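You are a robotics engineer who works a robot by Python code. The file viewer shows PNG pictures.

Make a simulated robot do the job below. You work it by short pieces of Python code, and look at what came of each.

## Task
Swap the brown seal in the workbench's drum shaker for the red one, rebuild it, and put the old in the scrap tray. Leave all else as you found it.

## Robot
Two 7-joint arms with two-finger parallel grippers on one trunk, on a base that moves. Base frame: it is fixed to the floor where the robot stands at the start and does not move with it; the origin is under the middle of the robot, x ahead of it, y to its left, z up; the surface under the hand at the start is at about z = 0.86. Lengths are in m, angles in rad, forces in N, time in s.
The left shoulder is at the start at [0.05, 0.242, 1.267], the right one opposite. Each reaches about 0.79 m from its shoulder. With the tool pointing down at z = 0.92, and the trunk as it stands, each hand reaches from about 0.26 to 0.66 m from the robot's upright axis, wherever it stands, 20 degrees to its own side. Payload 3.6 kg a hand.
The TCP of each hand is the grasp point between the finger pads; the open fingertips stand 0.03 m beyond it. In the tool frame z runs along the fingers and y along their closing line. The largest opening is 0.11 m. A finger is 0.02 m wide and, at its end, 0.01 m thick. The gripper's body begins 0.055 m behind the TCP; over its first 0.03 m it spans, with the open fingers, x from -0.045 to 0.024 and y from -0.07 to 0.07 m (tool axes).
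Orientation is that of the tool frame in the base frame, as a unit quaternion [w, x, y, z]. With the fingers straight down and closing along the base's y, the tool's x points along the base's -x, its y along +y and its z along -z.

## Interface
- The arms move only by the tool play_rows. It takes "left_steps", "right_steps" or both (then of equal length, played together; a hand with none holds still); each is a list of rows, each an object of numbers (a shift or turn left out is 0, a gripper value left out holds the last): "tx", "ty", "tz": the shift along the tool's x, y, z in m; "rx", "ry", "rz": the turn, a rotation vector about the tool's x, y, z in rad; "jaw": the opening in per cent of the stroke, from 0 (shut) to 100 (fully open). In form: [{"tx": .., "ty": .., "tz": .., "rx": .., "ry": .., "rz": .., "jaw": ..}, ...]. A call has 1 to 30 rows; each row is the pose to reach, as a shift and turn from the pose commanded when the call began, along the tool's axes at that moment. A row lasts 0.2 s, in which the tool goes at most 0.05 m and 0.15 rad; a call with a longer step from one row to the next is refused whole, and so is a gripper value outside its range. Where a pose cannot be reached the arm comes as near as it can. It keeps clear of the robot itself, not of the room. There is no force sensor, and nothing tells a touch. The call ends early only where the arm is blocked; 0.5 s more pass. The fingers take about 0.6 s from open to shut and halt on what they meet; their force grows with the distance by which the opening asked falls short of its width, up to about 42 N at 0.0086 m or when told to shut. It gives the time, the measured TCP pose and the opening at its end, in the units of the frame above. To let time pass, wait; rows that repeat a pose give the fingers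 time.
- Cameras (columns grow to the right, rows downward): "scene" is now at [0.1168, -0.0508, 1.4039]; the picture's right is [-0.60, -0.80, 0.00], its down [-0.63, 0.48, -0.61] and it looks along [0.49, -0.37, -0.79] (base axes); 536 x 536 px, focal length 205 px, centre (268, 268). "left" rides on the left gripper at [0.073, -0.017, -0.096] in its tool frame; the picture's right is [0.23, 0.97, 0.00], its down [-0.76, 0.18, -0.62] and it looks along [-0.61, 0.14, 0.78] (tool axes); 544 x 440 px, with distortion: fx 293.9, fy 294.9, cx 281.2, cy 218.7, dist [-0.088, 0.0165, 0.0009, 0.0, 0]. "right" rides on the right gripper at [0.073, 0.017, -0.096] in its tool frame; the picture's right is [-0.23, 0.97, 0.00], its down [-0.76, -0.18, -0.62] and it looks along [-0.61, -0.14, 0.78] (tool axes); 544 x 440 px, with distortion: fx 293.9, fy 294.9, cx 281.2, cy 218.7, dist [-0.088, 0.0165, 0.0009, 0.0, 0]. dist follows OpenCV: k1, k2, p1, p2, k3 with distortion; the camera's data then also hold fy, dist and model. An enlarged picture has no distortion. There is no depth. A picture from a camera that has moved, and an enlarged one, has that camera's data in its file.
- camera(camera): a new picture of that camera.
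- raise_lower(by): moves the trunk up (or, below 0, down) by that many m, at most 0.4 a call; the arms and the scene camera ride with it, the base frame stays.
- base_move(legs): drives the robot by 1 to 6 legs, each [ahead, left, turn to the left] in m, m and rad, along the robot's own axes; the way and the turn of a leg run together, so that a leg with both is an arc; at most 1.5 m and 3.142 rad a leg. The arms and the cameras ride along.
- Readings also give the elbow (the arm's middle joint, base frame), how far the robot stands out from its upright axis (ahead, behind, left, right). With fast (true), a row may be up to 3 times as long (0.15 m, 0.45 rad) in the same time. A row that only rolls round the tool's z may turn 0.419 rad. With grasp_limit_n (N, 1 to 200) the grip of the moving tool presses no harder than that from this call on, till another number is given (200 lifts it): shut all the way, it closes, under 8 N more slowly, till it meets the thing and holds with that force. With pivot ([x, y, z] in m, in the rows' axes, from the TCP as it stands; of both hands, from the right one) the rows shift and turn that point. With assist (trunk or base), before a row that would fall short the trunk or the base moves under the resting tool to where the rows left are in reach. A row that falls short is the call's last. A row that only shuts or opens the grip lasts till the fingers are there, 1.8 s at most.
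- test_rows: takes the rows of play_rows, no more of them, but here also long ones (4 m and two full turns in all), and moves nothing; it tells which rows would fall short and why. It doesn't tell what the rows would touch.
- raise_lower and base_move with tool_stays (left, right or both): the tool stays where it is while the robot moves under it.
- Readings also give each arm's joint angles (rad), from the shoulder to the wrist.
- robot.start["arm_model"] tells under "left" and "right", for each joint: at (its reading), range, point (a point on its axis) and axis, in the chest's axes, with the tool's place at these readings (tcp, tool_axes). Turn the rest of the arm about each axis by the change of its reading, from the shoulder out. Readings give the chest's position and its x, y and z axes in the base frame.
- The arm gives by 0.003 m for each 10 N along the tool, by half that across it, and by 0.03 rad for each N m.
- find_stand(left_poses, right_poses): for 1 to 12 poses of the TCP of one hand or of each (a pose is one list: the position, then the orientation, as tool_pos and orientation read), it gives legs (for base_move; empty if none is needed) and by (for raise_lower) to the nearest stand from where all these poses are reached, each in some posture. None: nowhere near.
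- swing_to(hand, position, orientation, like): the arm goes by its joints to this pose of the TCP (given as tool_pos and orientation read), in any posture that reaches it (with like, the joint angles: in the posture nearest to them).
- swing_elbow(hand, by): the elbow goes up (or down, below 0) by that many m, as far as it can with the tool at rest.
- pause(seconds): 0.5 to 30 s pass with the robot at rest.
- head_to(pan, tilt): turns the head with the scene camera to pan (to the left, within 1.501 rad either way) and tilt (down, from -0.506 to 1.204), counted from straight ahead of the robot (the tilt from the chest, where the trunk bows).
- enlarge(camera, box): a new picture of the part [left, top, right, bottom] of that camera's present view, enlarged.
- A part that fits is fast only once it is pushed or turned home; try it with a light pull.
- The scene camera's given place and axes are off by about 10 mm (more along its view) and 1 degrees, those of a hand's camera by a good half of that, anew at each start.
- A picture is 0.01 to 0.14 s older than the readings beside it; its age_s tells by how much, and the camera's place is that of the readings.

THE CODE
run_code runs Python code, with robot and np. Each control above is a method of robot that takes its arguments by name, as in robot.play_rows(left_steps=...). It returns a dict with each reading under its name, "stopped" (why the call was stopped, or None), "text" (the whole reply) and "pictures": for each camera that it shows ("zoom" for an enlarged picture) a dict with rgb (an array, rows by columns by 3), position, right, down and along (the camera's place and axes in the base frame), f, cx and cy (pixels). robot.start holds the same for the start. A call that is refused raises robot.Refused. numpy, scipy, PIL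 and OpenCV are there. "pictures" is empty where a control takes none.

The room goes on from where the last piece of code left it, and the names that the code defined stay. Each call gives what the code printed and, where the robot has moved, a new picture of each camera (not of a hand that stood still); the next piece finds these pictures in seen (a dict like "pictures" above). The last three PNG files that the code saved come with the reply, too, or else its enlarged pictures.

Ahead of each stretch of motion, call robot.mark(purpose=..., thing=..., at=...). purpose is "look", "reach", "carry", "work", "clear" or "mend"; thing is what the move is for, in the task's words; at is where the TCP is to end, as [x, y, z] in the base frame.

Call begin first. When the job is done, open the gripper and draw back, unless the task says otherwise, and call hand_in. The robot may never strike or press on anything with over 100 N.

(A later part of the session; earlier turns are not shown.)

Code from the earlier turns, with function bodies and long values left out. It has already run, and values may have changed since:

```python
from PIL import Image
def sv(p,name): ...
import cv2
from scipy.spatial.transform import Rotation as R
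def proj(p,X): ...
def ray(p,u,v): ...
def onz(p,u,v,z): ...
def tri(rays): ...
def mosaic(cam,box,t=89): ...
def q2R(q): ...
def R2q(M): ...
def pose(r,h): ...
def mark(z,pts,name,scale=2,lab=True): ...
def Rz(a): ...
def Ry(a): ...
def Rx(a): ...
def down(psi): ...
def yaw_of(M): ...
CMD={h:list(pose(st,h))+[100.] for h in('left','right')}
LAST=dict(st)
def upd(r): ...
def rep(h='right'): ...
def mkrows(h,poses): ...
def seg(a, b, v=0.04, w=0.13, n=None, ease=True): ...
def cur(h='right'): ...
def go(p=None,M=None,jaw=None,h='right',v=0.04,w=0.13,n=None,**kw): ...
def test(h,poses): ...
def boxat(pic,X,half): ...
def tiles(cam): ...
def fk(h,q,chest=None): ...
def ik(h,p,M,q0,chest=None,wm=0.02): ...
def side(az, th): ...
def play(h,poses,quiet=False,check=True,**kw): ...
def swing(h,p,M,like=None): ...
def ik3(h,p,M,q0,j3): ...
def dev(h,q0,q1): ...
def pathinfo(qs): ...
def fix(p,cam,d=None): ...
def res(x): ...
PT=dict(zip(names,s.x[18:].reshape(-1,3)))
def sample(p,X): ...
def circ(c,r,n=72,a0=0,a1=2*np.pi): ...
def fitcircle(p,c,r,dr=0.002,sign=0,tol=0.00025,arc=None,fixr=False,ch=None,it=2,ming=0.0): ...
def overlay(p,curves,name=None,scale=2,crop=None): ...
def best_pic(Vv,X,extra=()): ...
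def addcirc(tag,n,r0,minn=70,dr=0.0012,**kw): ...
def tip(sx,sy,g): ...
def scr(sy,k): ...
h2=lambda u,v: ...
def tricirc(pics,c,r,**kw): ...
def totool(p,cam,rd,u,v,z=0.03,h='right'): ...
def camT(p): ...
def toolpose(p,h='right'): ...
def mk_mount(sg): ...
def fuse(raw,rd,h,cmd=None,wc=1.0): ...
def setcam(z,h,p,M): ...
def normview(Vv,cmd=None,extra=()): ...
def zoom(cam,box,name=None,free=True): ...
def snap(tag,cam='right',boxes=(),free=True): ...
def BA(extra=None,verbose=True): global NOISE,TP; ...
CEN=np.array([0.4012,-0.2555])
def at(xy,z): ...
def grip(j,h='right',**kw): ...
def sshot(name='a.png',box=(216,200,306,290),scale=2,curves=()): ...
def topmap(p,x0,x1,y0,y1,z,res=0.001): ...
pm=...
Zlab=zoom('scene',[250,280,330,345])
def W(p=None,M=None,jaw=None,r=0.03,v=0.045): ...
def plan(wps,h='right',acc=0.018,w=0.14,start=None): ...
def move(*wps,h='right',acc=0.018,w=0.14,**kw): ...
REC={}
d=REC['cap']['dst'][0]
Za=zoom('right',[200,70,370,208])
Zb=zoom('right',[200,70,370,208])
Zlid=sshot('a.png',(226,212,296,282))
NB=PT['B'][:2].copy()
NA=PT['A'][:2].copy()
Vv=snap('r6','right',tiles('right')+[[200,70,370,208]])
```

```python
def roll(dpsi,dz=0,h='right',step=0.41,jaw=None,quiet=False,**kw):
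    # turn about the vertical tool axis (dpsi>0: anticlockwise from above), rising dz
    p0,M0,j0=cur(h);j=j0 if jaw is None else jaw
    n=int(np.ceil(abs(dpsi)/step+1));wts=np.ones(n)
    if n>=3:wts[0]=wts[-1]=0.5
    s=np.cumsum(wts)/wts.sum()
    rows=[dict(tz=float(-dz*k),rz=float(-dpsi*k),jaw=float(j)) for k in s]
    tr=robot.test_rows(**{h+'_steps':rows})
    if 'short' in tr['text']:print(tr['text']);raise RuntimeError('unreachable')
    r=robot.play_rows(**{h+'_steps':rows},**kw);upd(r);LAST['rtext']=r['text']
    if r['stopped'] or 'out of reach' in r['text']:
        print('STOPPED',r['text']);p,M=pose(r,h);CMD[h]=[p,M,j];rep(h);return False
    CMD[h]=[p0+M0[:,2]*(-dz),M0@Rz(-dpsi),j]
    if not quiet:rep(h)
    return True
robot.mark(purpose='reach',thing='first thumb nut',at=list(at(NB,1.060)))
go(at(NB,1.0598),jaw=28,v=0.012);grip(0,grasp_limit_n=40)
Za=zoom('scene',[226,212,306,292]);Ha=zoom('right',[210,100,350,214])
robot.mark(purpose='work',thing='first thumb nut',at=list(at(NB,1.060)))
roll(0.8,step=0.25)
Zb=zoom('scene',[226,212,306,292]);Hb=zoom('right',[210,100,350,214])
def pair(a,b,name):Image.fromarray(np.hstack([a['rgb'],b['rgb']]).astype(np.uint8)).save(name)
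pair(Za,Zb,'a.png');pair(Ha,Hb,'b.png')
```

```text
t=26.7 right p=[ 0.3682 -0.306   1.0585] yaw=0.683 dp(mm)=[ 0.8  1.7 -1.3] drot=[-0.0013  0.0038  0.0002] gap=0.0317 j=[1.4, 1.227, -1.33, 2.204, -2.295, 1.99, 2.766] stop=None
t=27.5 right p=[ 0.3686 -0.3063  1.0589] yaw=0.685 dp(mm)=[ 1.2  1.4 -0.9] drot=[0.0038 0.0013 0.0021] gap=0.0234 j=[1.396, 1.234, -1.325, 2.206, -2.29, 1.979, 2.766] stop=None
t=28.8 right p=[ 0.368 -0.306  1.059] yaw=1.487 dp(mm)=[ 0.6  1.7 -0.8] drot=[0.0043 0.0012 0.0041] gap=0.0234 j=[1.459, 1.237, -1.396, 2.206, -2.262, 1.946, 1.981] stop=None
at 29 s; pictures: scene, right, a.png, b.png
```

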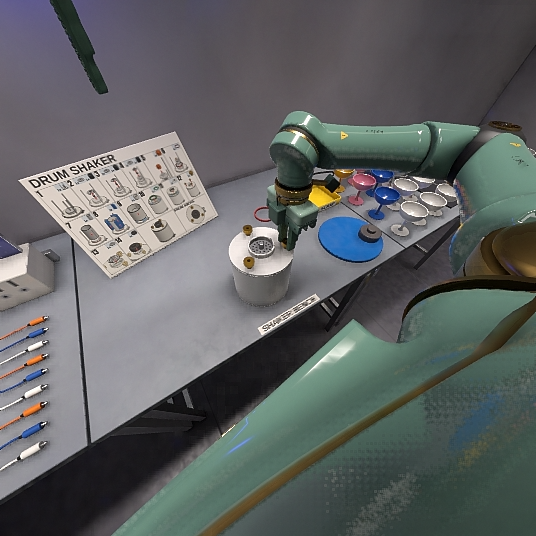

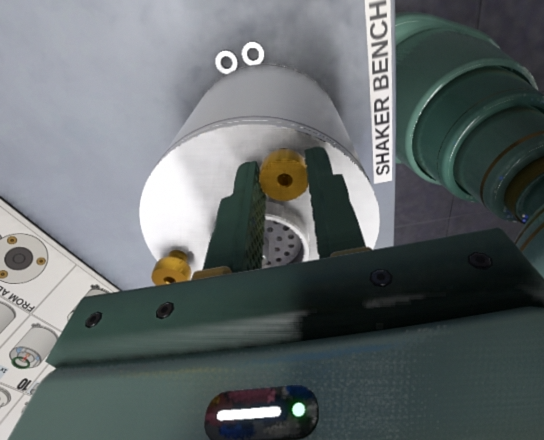

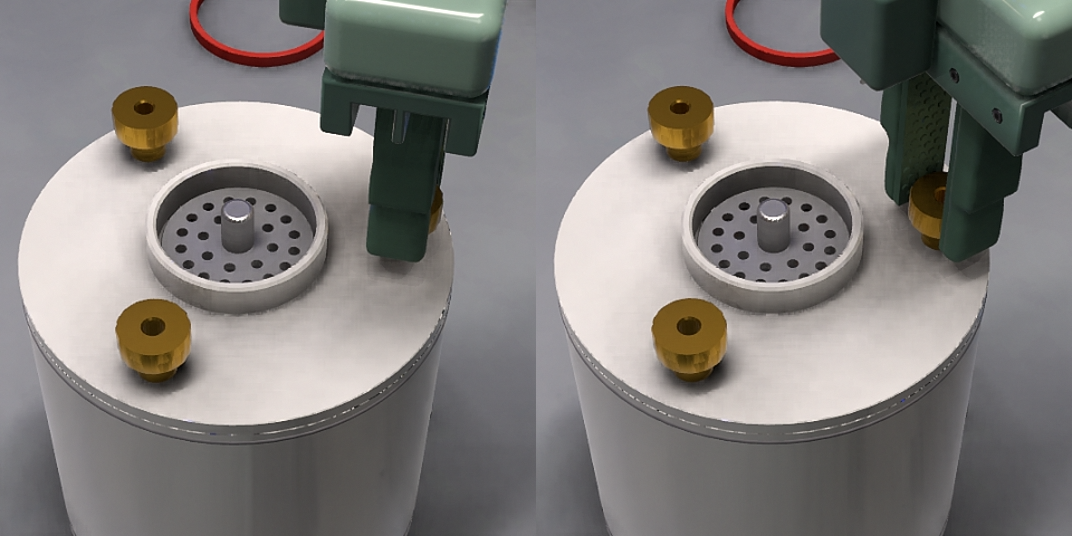

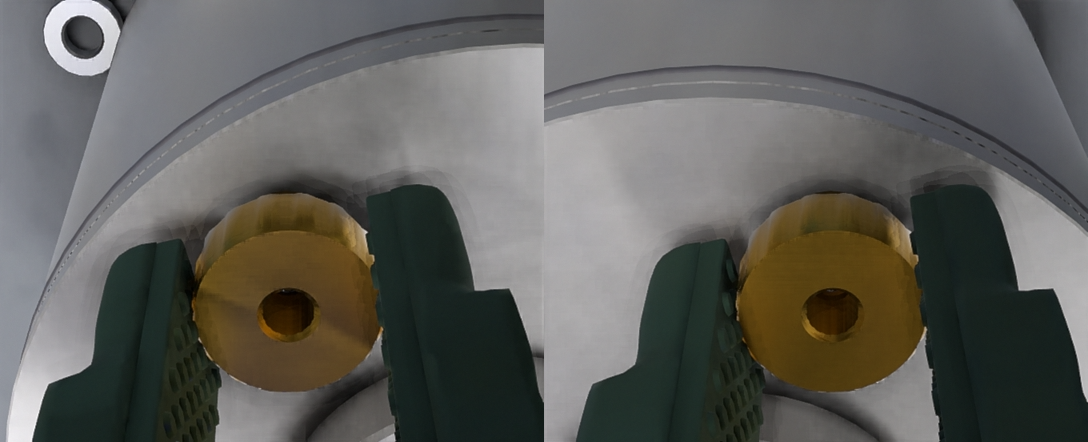

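```python
def nut_in_tool(show=None):
    z=zoom('right',[230,120,340,209]);p,M=z['tool'];zf=fix(z,'right')
    c=p+M@np.array([0,0,0.0198]);f=fitcircle(zf,c,.0041,dr=0.002,sign=1)
    if f is not None:print('nut in tool',np.round(M.T@(f[0]-p)*1000,2),'r',round(f[1]*1000,2),f[2])
    return z
try: roll(4.7,dz=0.001)
except robot.Refused as e: print(e)
Zb=zoom('scene',[226,212,306,292]);Hb=nut_in_tool()
pair(Za,Zb,'a.png');sv(Hb,'b.png');print(LAST['rtext'].split('right_elbow')[1][:120])
```

```text
t=31.9 right p=[ 0.3678 -0.3077  1.0608] yaw=-0.098 dp(mm)=[ 0.4 -0.   0. ] drot=[-0.0041 -0.0018  0.002 ] gap=0.0234 j=[1.873, 1.227, -1.871, 2.206, -2.11, 1.745, -2.613] stop=None
nut in tool [ 1.53  0.03 19.8 ] r 3.47 102
: [0.1787, -0.5273, 1.288]
right joints allow a turn about the tool's z of: [5.76, -0.349]
trunk travel left (down, up):
at 32 s; pictures: scene, right, a.png, b.png
```

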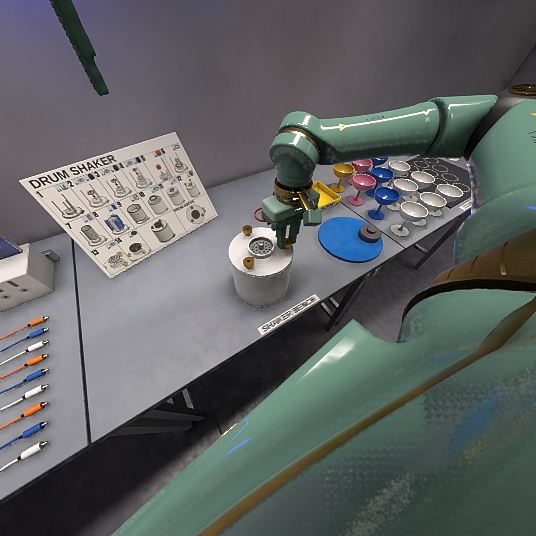

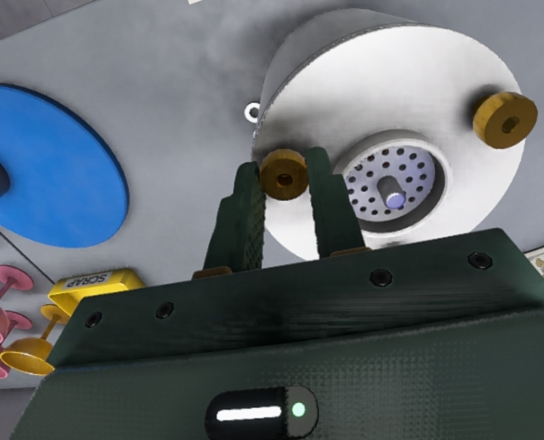

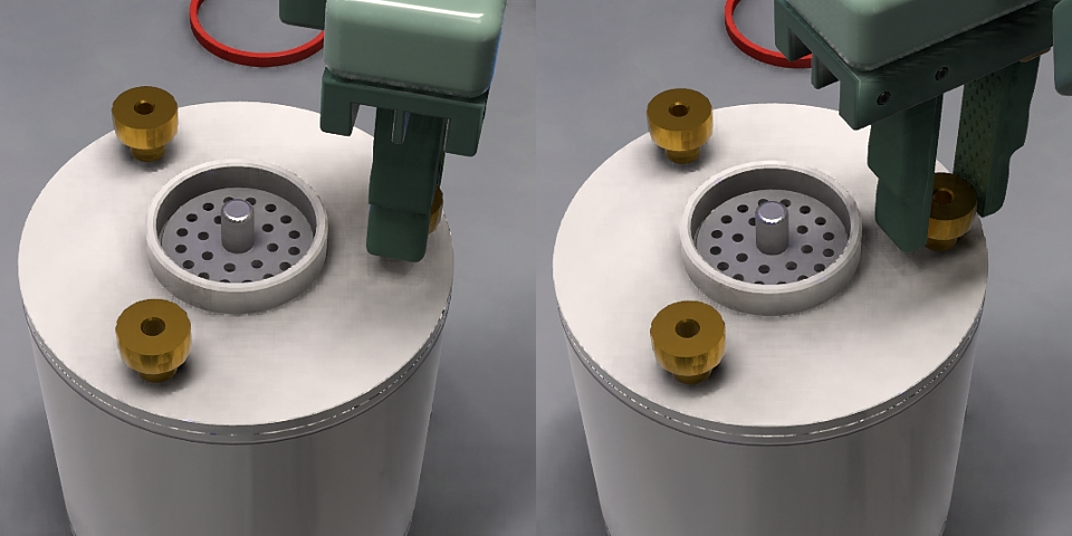

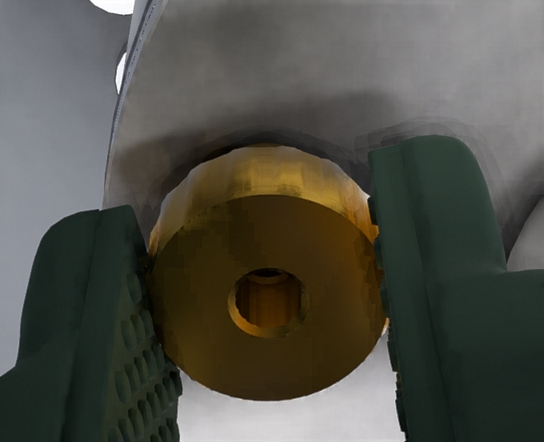

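```python
def shift(a,b,box):
    x0,y0,x1,y1=box;A=cv2.cvtColor(np.asarray(a['rgb']).astype(np.uint8),cv2.COLOR_RGB2GRAY).astype(np.float32);B=cv2.cvtColor(np.asarray(b['rgb']).astype(np.uint8),cv2.COLOR_RGB2GRAY).astype(np.float32)
    m=cv2.matchTemplate(B,A[y0:y1,x0:x1],cv2.TM_CCOEFF_NORMED)
    ys,xs=max(y0-25,0),max(x0-25,0);sub=m[ys:y0+26,xs:x0+26];j,i=np.unravel_index(sub.argmax(),sub.shape);j+=ys;i+=xs
    f=lambda l,c,r:0.5*(l-r)/(l-2*c+r)
    try: return np.round([i-x0+f(m[j,i-1],m[j,i],m[j,i+1]),j-y0+f(m[j-1,i],m[j,i],m[j+1,i]),m[j,i]],2)
    except IndexError: return np.array([i-x0,j-y0,m[j,i]])
Za=Zb;Ha=Hb
go(cur()[0]+[0,0,0.002],v=0.002)
Zb=zoom('scene',[226,212,306,292]);Hb=nut_in_tool()
print('hand',shift(Za,Zb,(335,190,395,255)),'nut',shift(Za,Zb,(395,175,445,250)),'strainer',shift(Za,Zb,(170,190,300,280)),'ring',shift(Za,Zb,(180,10,270,75)))
pair(Za,Zb,'a.png');pair(Ha,Hb,'b.png')
```

```text
t=32.7 right p=[ 0.3678 -0.3077  1.0608] yaw=-0.098 dp(mm)=[ 0.4 -0.  -2. ] drot=[-0.0021 -0.0019  0.002 ] gap=0.0234 j=[1.873, 1.227, -1.869, 2.206, -2.11, 1.745, -2.611] stop=None
nut in tool [ 1.5   0.04 19.8 ] r 3.49 102
hand [-0.22  0.12  0.99] nut [-0.19  0.19  0.99] strainer [-0.28  0.16  0.98] ring [-0.19 -0.02  1.  ]
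at 33 s; pictures: scene, a.png, b.png
```

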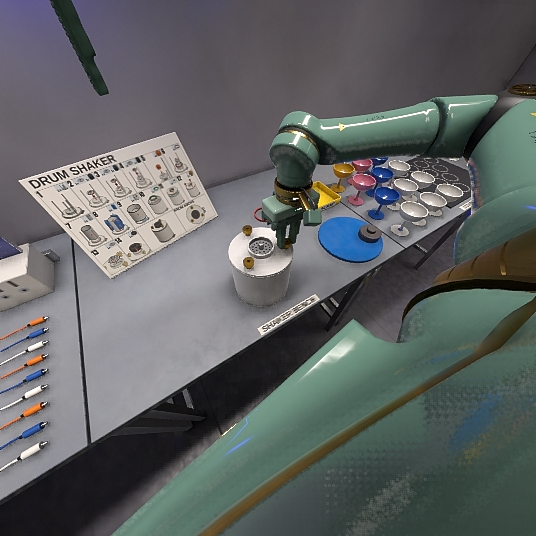

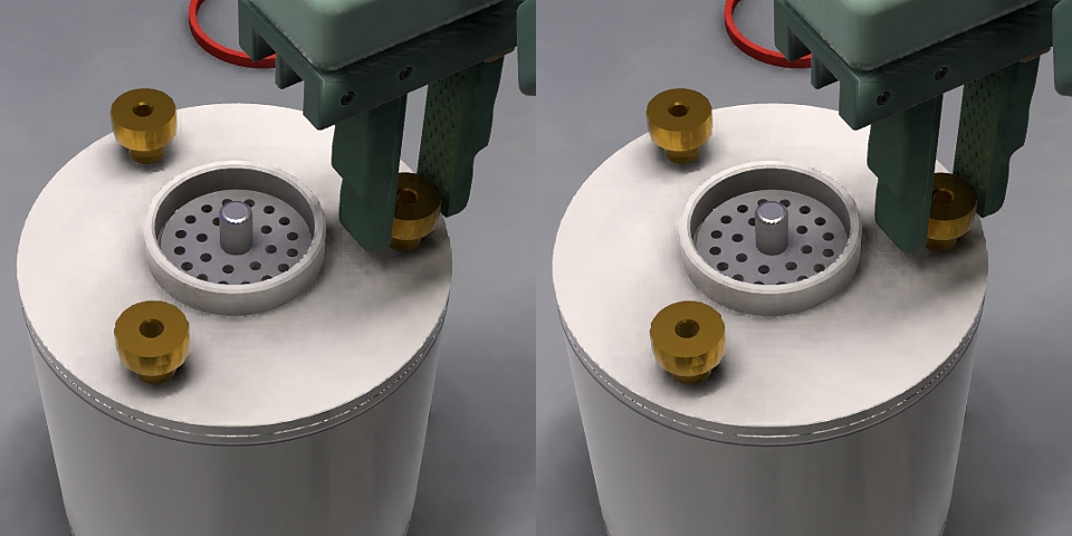

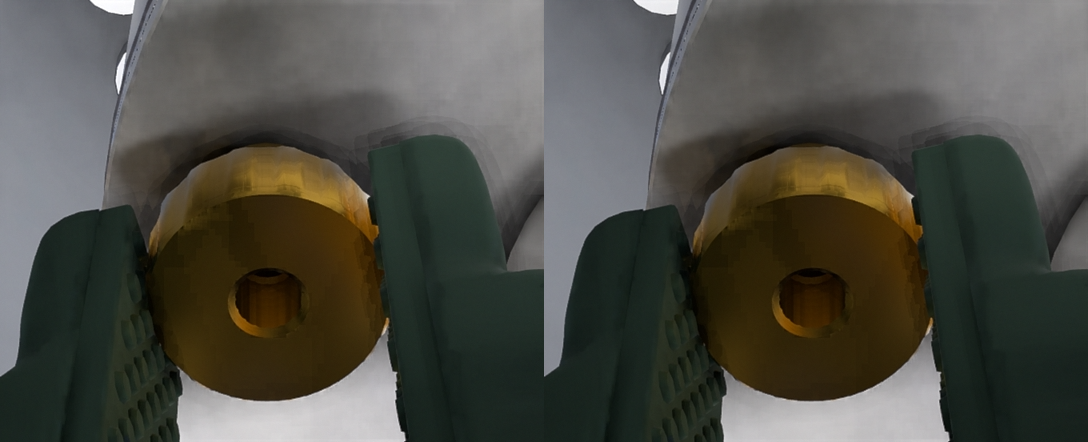

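```python
def nut_pose(tag=''):
    z=zoom('right',[230,120,340,209]);p,M=z['tool'];zf=fix(z,'right')
    c=p+M@np.array([0.0005,0,0.0198]);psi=yaw_of(M)
    f=fitcircle(zf,c,.0123,dr=0.002,tol=0.0002)
    if f is None:print('no fit');return z
    X=zf['position']+(f[0]-zf['position'])*0.01235/f[1]
    print(tag,'nut top in tool: at z=19.8',np.round(M.T@(f[0]-p)*1000,2),'r',round(f[1]*1000,2),f[2],'-> by size',np.round(M.T@(X-p)*1000,2))
    z['nut']=M.T@(f[0]-p);return z
nut_pose();
a=cur();play('right',[(at(NB,1.0605),a[1],28)]*2,check=False)
roll(-5.6)
nut_pose('open');
grip(0);Ha=nut_pose('closed')
roll(5.6,dz=0.0015)
z0=LAST['right_tool_pos'][2];go(cur()[0]+[0,0,0.002],v=0.002);print('rise',LAST['right_tool_pos'][2]-z0)
Zb=zoom('scene',[226,212,306,292]);Hb=nut_pose()
print('hand',shift(Za,Zb,(335,190,395,255)),'nut',shift(Za,Zb,(395,175,445,250)),'strainer',shift(Za,Zb,(170,190,300,280)))
pair(Za,Zb,'a.png');pair(Ha,Hb,'b.png')
```

```text
nut top in tool: at z=19.8 [ 0.84 -0.13 19.8 ] r 12.11 91 -> by size [-0.63 -0.44 22.24]
t=33.5 right p=[ 0.3675 -0.3075  1.0616] yaw=-0.098 dp(mm)=[0.1 0.2 1.1] drot=[-0.0021 -0.0019  0.002 ] gap=0.0304 j=[1.873, 1.227, -1.869, 2.206, -2.11, 1.745, -2.611] stop=None
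t=37.0 right p=[ 0.3673 -0.3076  1.0609] yaw=0.582 dp(mm)=[-0.1  0.1  0.4] drot=[-0.0019 -0.0006 -0.001 ] gap=0.0304 j=[1.354, 1.223, -1.292, 2.203, -2.314, 1.995, 2.864] stop=None
open nut top in tool: at z=19.8 [ 0.24 -1.05 19.8 ] r 12.15 99 -> by size [-1.02 -1.33 21.88]
t=37.5 right p=[ 0.3674 -0.3086  1.0599] yaw=0.580 dp(mm)=[-0.  -0.9 -0.6] drot=[-0.0019 -0.0006 -0.003 ] gap=0.0234 j=[1.354, 1.223, -1.292, 2.201, -2.314, 1.995, 2.862] stop=None
closed nut top in tool: at z=19.8 [ 0.23 -0.18 19.8 ] r 12.18 98 -> by size [-0.83 -0.4  21.54]
t=40.9 right p=[ 0.3685 -0.3072  1.0614] yaw=-0.100 dp(mm)=[ 1.1  0.5 -0.6] drot=[-0.0002 -0.004  -0.    ] gap=0.0234 j=[1.866, 1.225, -1.874, 2.203, -2.11, 1.737, -2.608] stop=None
t=41.6 right p=[ 0.3685 -0.3072  1.0614] yaw=-0.100 dp(mm)=[ 1.1  0.5 -2.6] drot=[-0.0001 -0.002  -0.    ] gap=0.0234 j=[1.866, 1.225, -1.873, 2.204, -2.11, 1.737, -2.608] stop=None
rise 0.0
 nut top in tool: at z=19.8 [ 0.23 -0.16 19.8 ] r 12.17 89 -> by size [-0.91 -0.4  21.69]
hand [-1.43  4.01  0.98] nut [-2.34  3.18  0.96] strainer [-1.48  4.74  0.96]
at 42 s; pictures: scene, a.png, b.png
```

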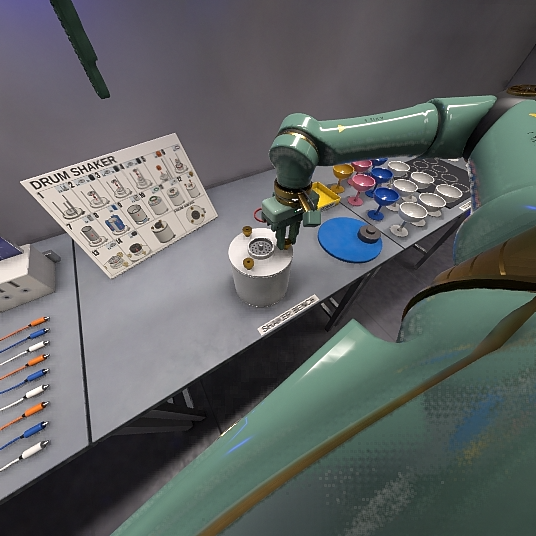

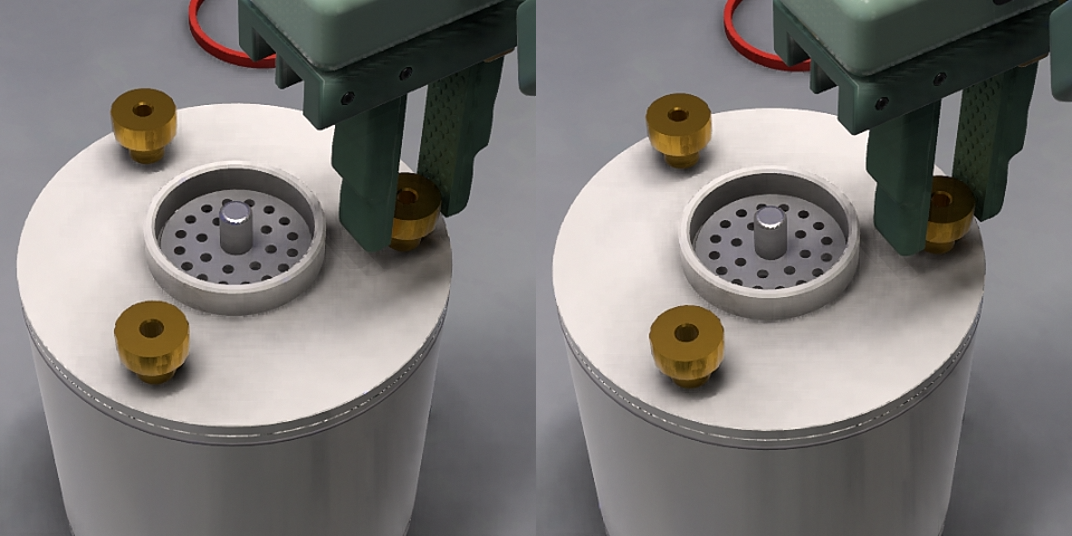

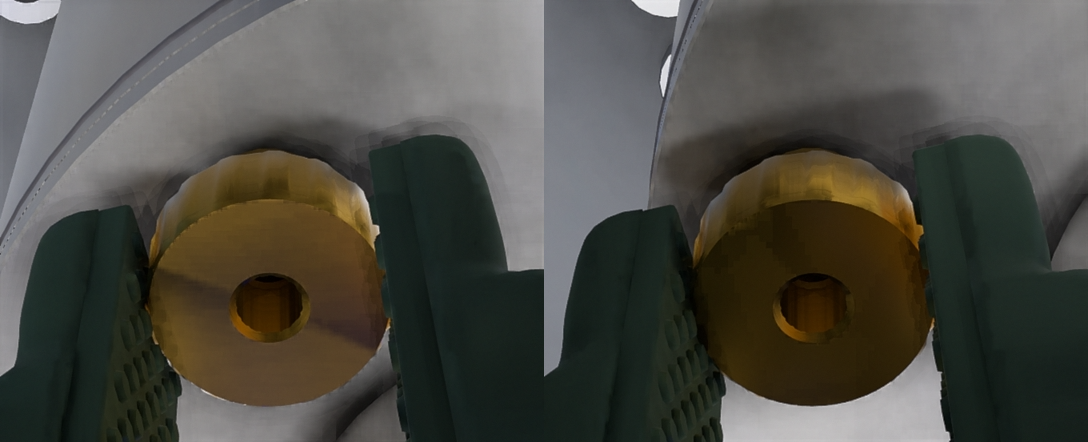

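```python
TURN={'B':11.1}
def stroke(n,xy,z,ang=5.6,pull=0.002):
    a=cur();play('right',[(at(xy,z),a[1],28)]*2,check=False,quiet=True)
    roll(-ang,quiet=True);grip(0,quiet=True)
    roll(ang,dz=0.001);TURN[n]+=ang
    z0=LAST['right_tool_pos'][2];go(cur()[0]+[0,0,pull],v=0.003,quiet=True);rise=LAST['right_tool_pos'][2]-z0
    print('turned',TURN[n],'rise',rise);return rise
Za=Zb
rise=stroke('B',NB,1.0614)
Zb=zoom('scene',[226,212,306,292]);Hb=nut_pose()
print('hand',shift(Za,Zb,(335,190,395,255)),'nut',shift(Za,Zb,(395,175,445,250)),'strainer',shift(Za,Zb,(170,190,300,280)))
pair(Za,Zb,'a.png');pair(Ha,Hb,'b.png')
```

```text
t=49.6 right p=[ 0.3678 -0.3077  1.0632] yaw=-0.098 dp(mm)=[ 0.4 -0.   0.8] drot=[-0.0042 -0.0038  0.002 ] gap=0.0237 j=[1.92, 1.223, -1.911, 2.208, -2.093, 1.738, -2.609] stop=None
turned 16.7 rise 9.999999999998899e-05
 nut top in tool: at z=19.8 [ 0.58 -0.11 19.8 ] r 12.09 82 -> by size [-1.02 -0.45 22.47]
hand [ 3.17 -9.51  0.98] nut [ 5.09 -9.47  0.92] strainer [ 2.36 -7.03  0.97]
at 50 s; pictures: scene, a.png, b.png
```

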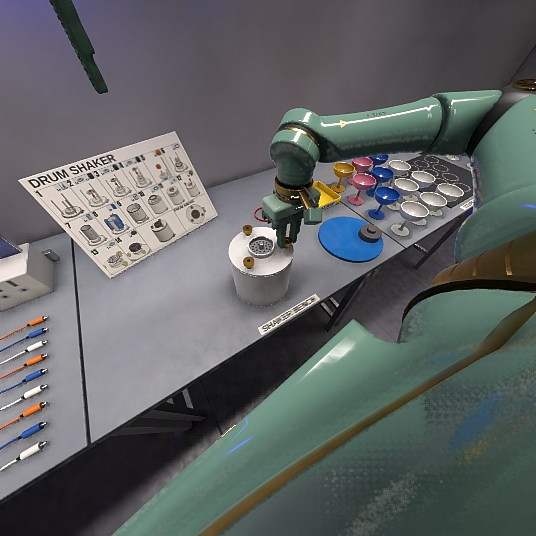

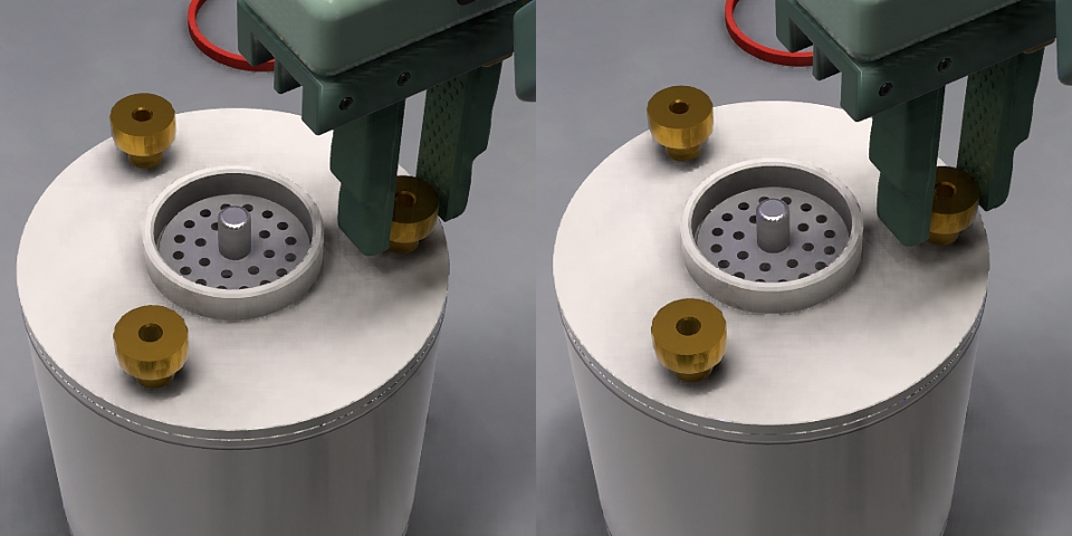

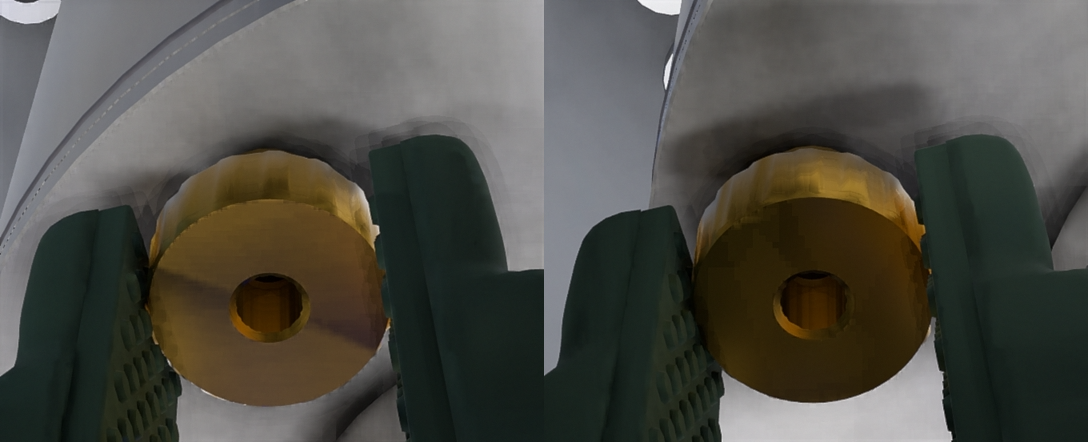

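```python
Za=Zb
z0=LAST['right_tool_pos'][2];go(cur()[0]+[0,0,0.002],v=0.003);print('rise',LAST['right_tool_pos'][2]-z0)
Zb=zoom('scene',[226,212,306,292]);Hb=nut_pose()
print('hand',shift(Za,Zb,(335,190,395,245)),'nut',shift(Za,Zb,(395,170,445,245)),'strainer',shift(Za,Zb,(170,190,300,280)),'ring',shift(Za,Zb,(180,10,230,60)))
pair(Za,Zb,'a.png')
```

```text
t=50.5 right p=[ 0.3678 -0.3077  1.0633] yaw=-0.100 dp(mm)=[ 0.4 -0.  -3.1] drot=[-0.0021 -0.0019 -0.    ] gap=0.0237 j=[1.92, 1.225, -1.908, 2.21, -2.091, 1.742, -2.606] stop=None
rise 0.0
 nut top in tool: at z=19.8 [ 0.58 -0.12 19.8 ] r 12.08 85 -> by size [-1.07 -0.47 22.54]
hand [0.2  0.02 0.99] nut [0.37 0.16 0.99] strainer [0.16 0.32 0.98] ring [ 0.27 -0.29  0.99]
at 51 s; pictures: scene, a.png
```

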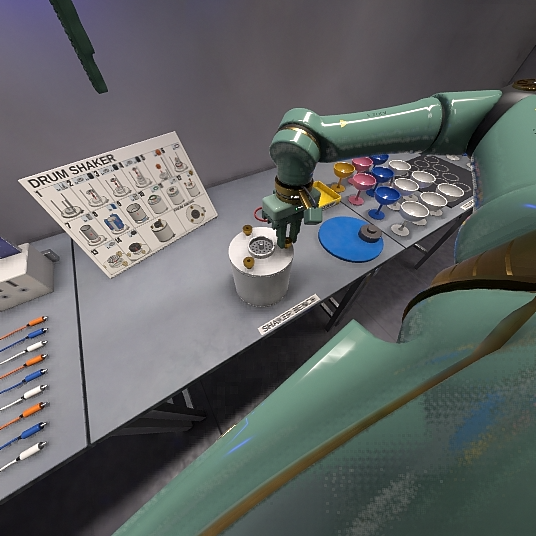

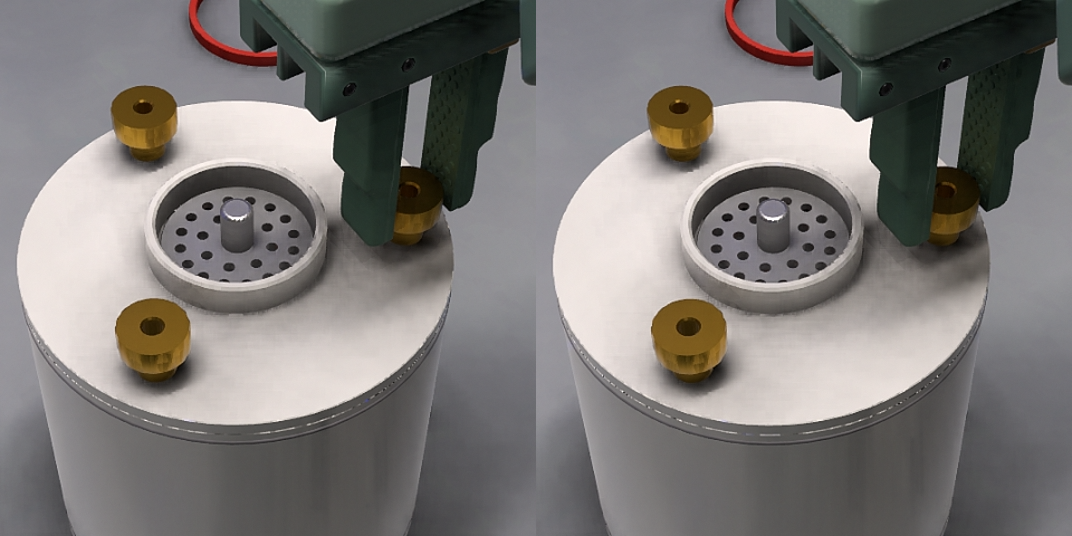

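```python
def heights(z,show=None):
    zf=fix(z,'scene');out={}
    for n in 'ABC':
        f=fitcircle(zf,PT[n],.0123,dr=0.004,ch=[1,0,-1],sign=-1,fixr=True,tol=0.0003)
        g=fitcircle(zf,PT[n],.0041,dr=0.0035,sign=1,tol=0.0003)
        print(n,None if f is None else (np.round((f[0]-PT[n])[:2]*1000,2),f[2]),None if g is None else (np.round((g[0]-PT[n])[:2]*1000,2),round(g[1]*1000,1),g[2]))
heights(Zlid);heights(Zb)
z=zoom('scene',[270,228,304,262]);overlay(fix(z,'scene'),[circ(PT['B'],.0123),circ(PT['B']+[0,0,.003],.0123),circ(at(PT['B'],1.018),.007)],'a.png');
```

```text
A (array([-0.37,  0.23]), 75) (array([-0.67,  0.49]), np.float64(3.3), 97)
B (array([0.25, 0.08]), 79) (array([-0.24,  0.47]), np.float64(3.4), 104)
C (array([-0.14,  0.05]), 99) (array([-0.04,  0.03]), np.float64(4.1), 114)
A (array([-0.46,  0.33]), 74) (array([-0.72,  0.55]), np.float64(3.3), 99)
B (array([ 0.97, -1.95]), 47) (array([ 1.65, -1.3 ]), np.float64(3.6), 73)
C (array([-0.3 ,  0.05]), 95) (array([-0.12, -0.02]), np.float64(4.1), 114)
at 51 s; pictures: a.png
```

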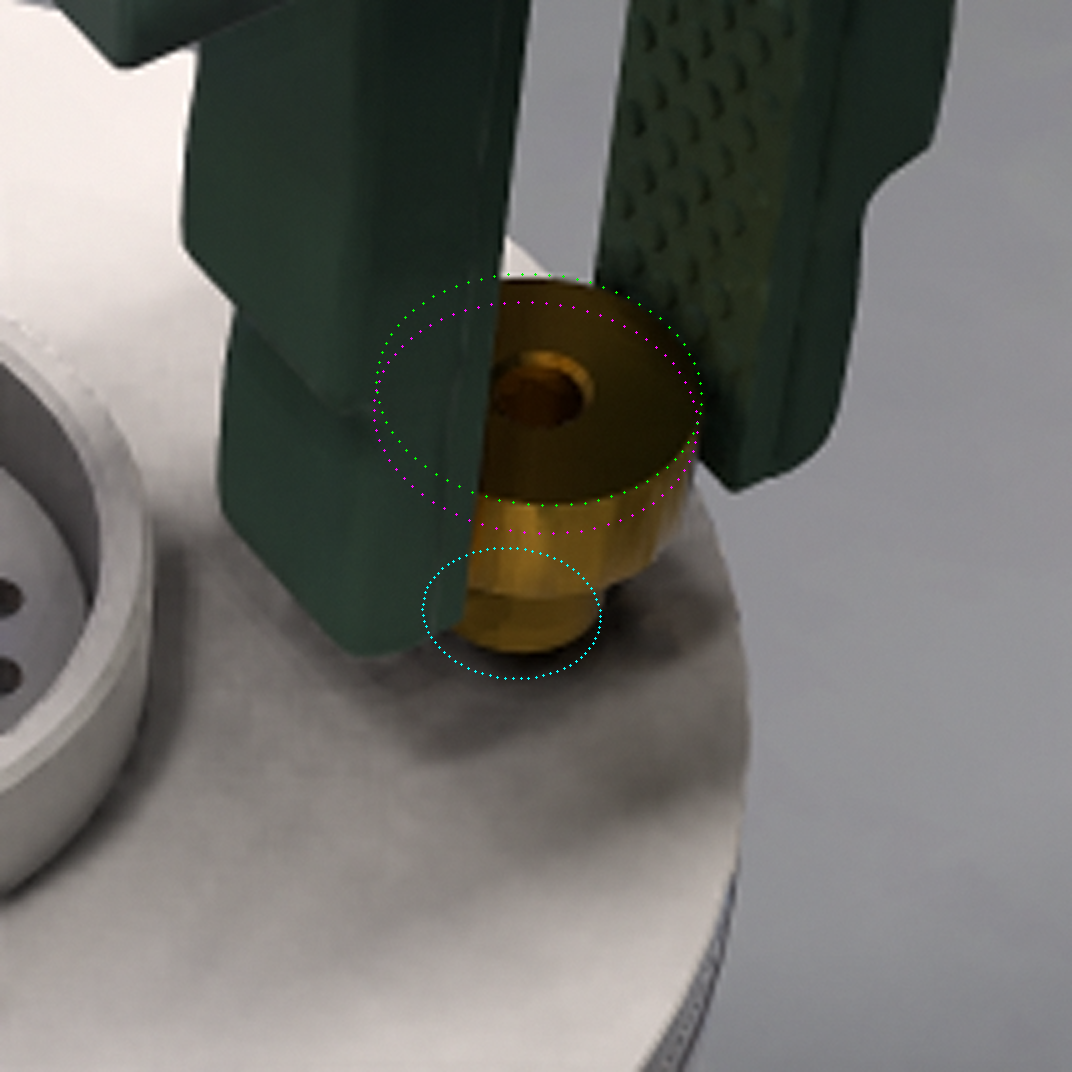

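```python
def zn(n): return 1.0598+TURN[n]/(2*np.pi)*0.001
def stroke(n,xy,ang=5.6,pre=0.0028):
    a=cur();play('right',[(at(xy,zn(n)),a[1],28)]*2,check=False,quiet=True)
    roll(-ang,quiet=True);grip(0,quiet=True)
    roll(ang,dz=ang/(2*np.pi)*0.001+pre);TURN[n]+=ang
    lag=LAST['right_tool_pos'][2]-cur()[0][2];print('turned',round(TURN[n],1),'lag',round(lag*1000,1));return lag
for k in range(3):
    lag=stroke('B',NB)
    if lag>-0.0015:break
Zb=zoom('scene',[226,212,306,292]);heights(Zb);Hb=nut_pose()
z=zoom('scene',[270,222,304,256]);overlay(fix(z,'scene'),[circ(PT['B']+[0,0,zn('B')-1.0598],.0123),circ(at(PT['B'],1.018),.007)],'a.png');
```

```text
t=58.9 right p=[ 0.3684 -0.3071  1.0637] yaw=-0.100 dp(mm)=[ 1.   0.6 -2.4] drot=[ 0.  0. -0.] gap=0.0232 j=[1.902, 1.225, -1.888, 2.206, -2.094, 1.749, -2.615] stop=None
turned 22.3 lag -2.4
t=67.0 right p=[ 0.3689 -0.3083  1.0675] yaw=-0.096 dp(mm)=[ 1.5 -0.6  0.5] drot=[0.0021 0.0019 0.004 ] gap=0.0233 j=[1.864, 1.227, -1.848, 2.197, -2.103, 1.765, -2.63] stop=None
turned 27.9 lag 0.5
A (array([-0.61,  0.36]), 77) (array([-0.84,  0.6 ]), np.float64(3.3), 88)
B (array([-0.66,  1.72]), 40) (array([-0.19, -2.97]), np.float64(6.1), 47)
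C (array([-0.45,  0.1 ]), 93) (array([-0.29,  0.05]), np.float64(4.1), 112)
 nut top in tool: at z=19.8 [ 0.04 -0.07 19.8 ] r 12.07 90 -> by size [-1.73 -0.44 22.72]
at 67 s; pictures: scene, right, a.png
```

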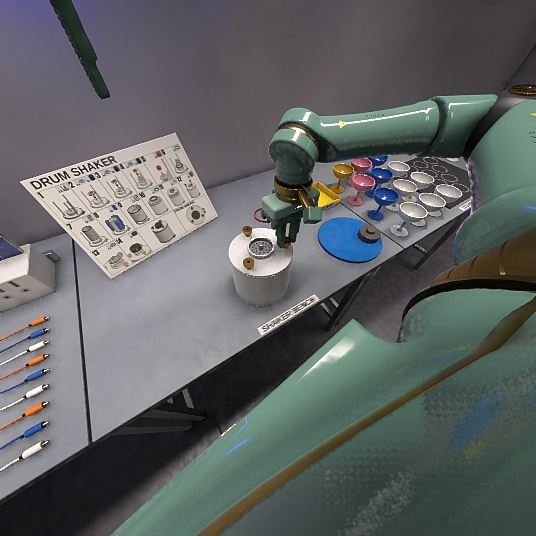

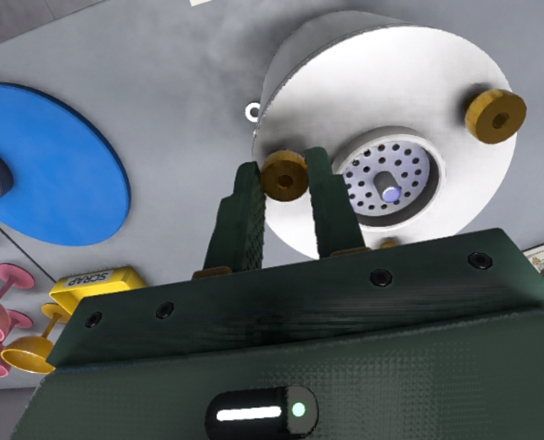

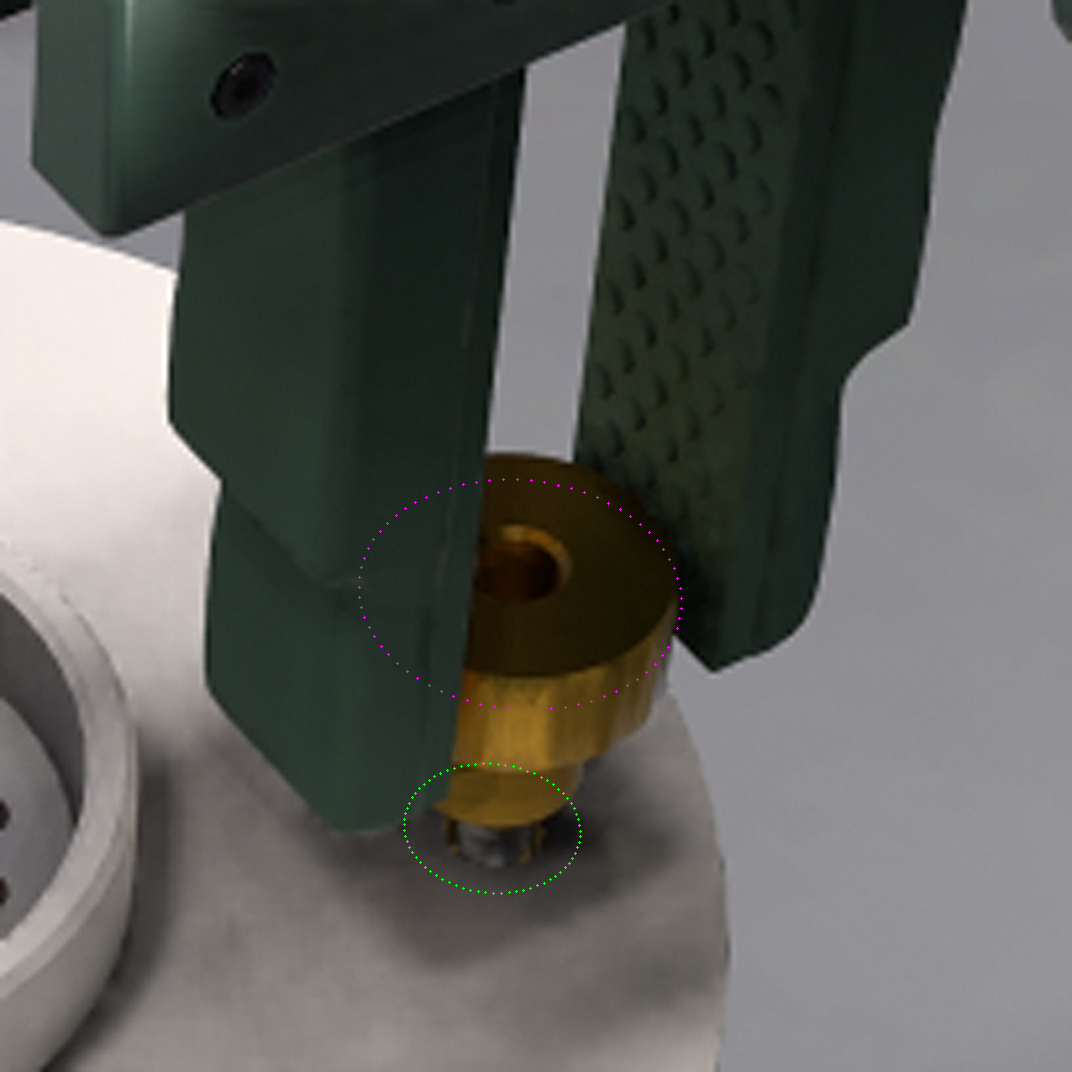

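```python
SPOT={'B':np.array([0.29,-0.607]),'A':np.array([0.335,-0.568]),'C':np.array([0.392,-0.56])}
def park_nut(n,xy,psi0=-0.1):
    s=SPOT[n]
    robot.mark(purpose='carry',thing='thumb nut',at=list(at(s,0.911)))
    mid=xy+(s-xy)*0.55
    move(W(at(xy,1.10),v=0.015,r=0.012),W(at(mid,1.10),down(psi0-1.5),r=0.08),W(at(s,0.96),down(psi0-2.7),r=0.03),W(at(s,0.921),v=0.02,r=0),W(at(s,0.911),v=0.005),w=0.148)
    REC[n]=dict(dst=cur()[:2]);return nut_pose('held')
Ha=park_nut('B',NB)
robot.mark(purpose='clear',thing='thumb nut',at=list(at(SPOT['B'],0.96)))
grip(31);Hb=nut_pose('released');pair(Ha,Hb,'a.png')
sshot('b.png',(265,222,305,262));
```

```text
rows 25
t=72.3 right p=[ 0.2913 -0.6062  0.9145] yaw=-2.798 dp(mm)=[1.3 0.8 3.5] drot=[-0.0013 -0.0043  0.0022] gap=0.0233 j=[1.869, 1.674, -2.299, 1.567, -1.936, 1.237, -0.78] stop=None
held nut top in tool: at z=19.8 [ 0.03 -0.07 19.8 ] r 12.07 99 -> by size [-1.72 -0.43 22.68]
t=73.0 right p=[ 0.2909 -0.6064  0.9103] yaw=-2.798 dp(mm)=[ 0.9  0.6 -0.7] drot=[ 0.0003 -0.002   0.0022] gap=0.0343 j=[1.866, 1.672, -2.304, 1.566, -1.93, 1.229, -0.777] stop=None
released nut top in tool: at z=19.8 [-1.28 -0.22 19.8 ] r 12.37 110 -> by size [-1.13 -0.19 19.55]
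at 73 s; pictures: scene, right, a.png, b.png
```

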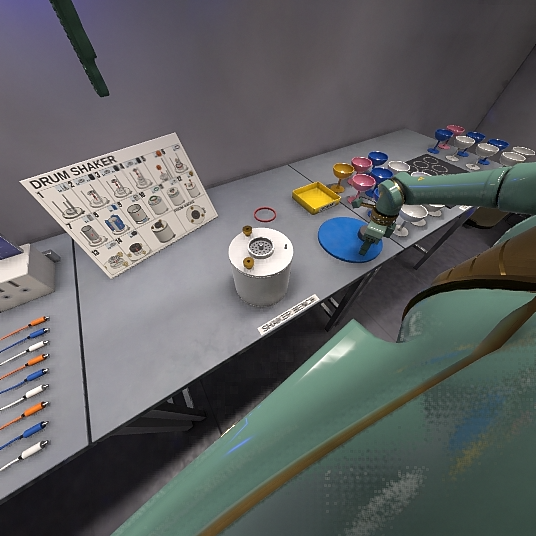

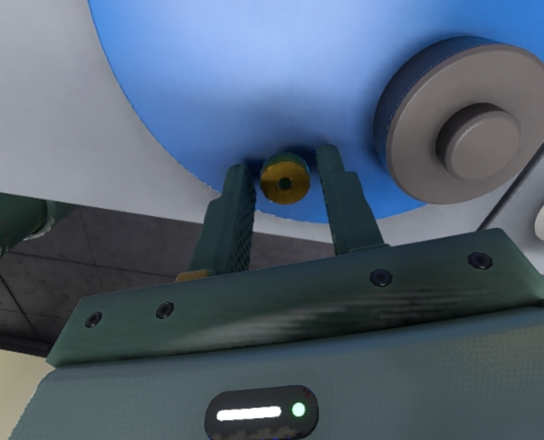

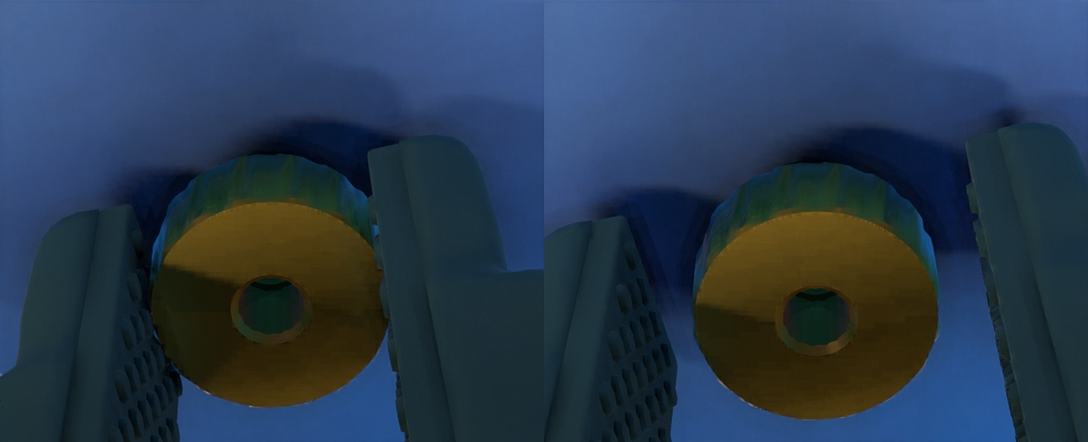

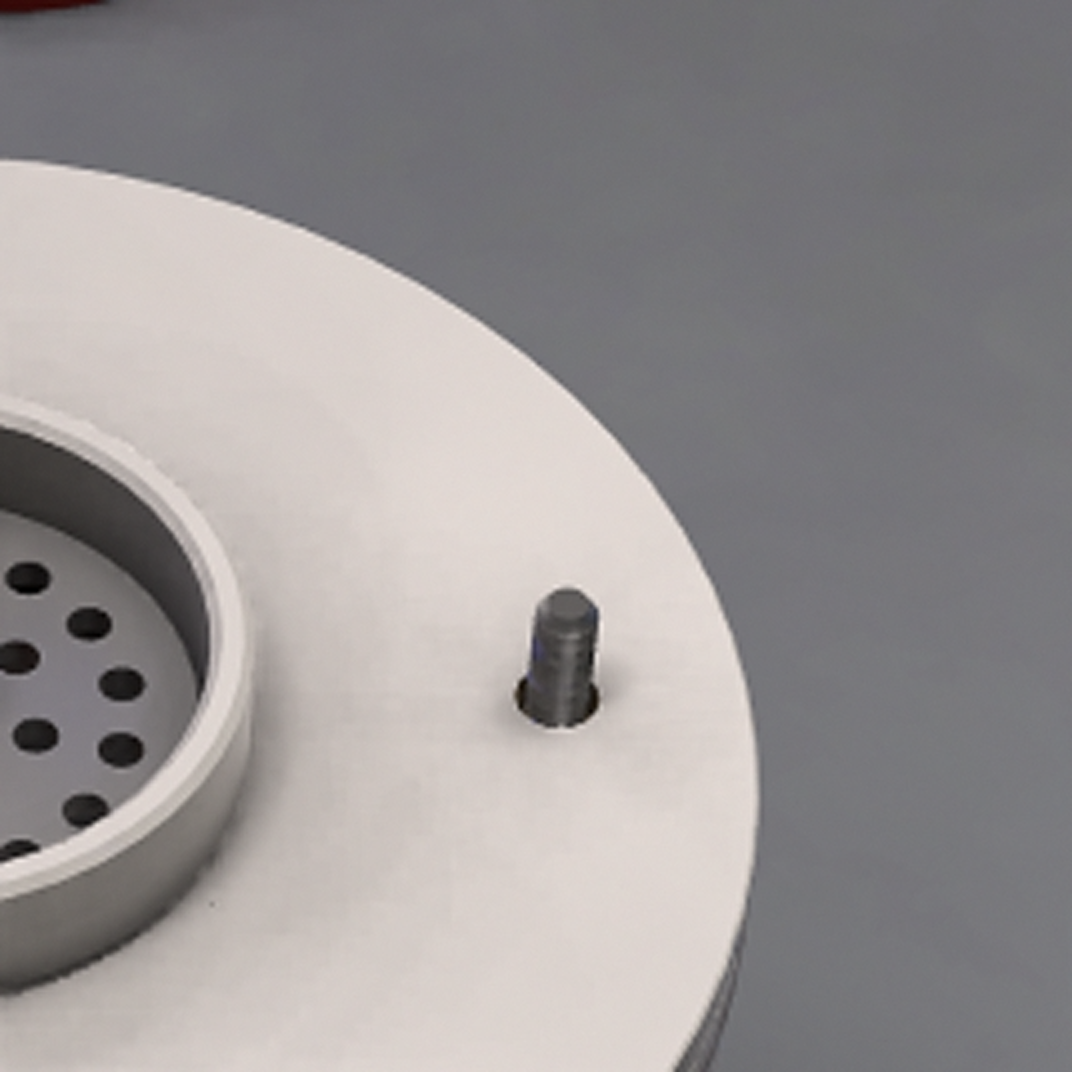

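```python
def goto_nut(n,xy,s,psi=-5.6):
    robot.mark(purpose='reach',thing='thumb nut',at=list(at(xy,1.060)))
    p0=yaw_of(cur()[1]);mid=s+(xy-s)*0.35
    move(W(at(s,0.97),r=0.03,v=0.03),W(at(mid,1.10),down(p0+(psi-p0)*0.4),r=0.07),W(at(xy,1.11),down(psi+0.1),30,r=0.025),W(at(xy,1.082),down(psi),30,v=0.02),w=0.148)
    Vv=snap('n'+n,'right',tiles('right')+[[220,90,350,195]]);sv(Vv['zs'][-1],'a.png')
    z=fix(Vv['zs'][-1],'right');f=fitcircle(z,PT[n],.0041,dr=0.002,sign=1);g=fitcircle(z,PT[n],.0122,dr=0.002,tol=.0002);print(n,PT[n],f,g)
    print(LAST['rtext'].split('right_elbow')[1][:100]);return f
f=goto_nut('A',NA,SPOT['B'])
```

```text
rows 23
t=77.9 right p=[ 0.464  -0.2578  1.0834] yaw=0.679 dp(mm)=[0.8 0.9 1.4] drot=[ 0.0007 -0.0019 -0.0043] gap=0.0335 j=[1.71, 0.908, -1.632, 1.829, -2.138, 1.873, 2.786] stop=None
A [ 0.4632 -0.2587  1.0401] (array([ 0.4637, -0.2589,  1.0401]), np.float64(0.004084728963358007), 119) (array([ 0.4637, -0.259 ,  1.0401]), np.float64(0.01214976894154194), 107)
: [0.267, -0.4703, 1.278]
right joints allow a turn about the tool's z of: [0.698, -5.934]
trunk tra
at 78 s; pictures: scene, right, a.png
```

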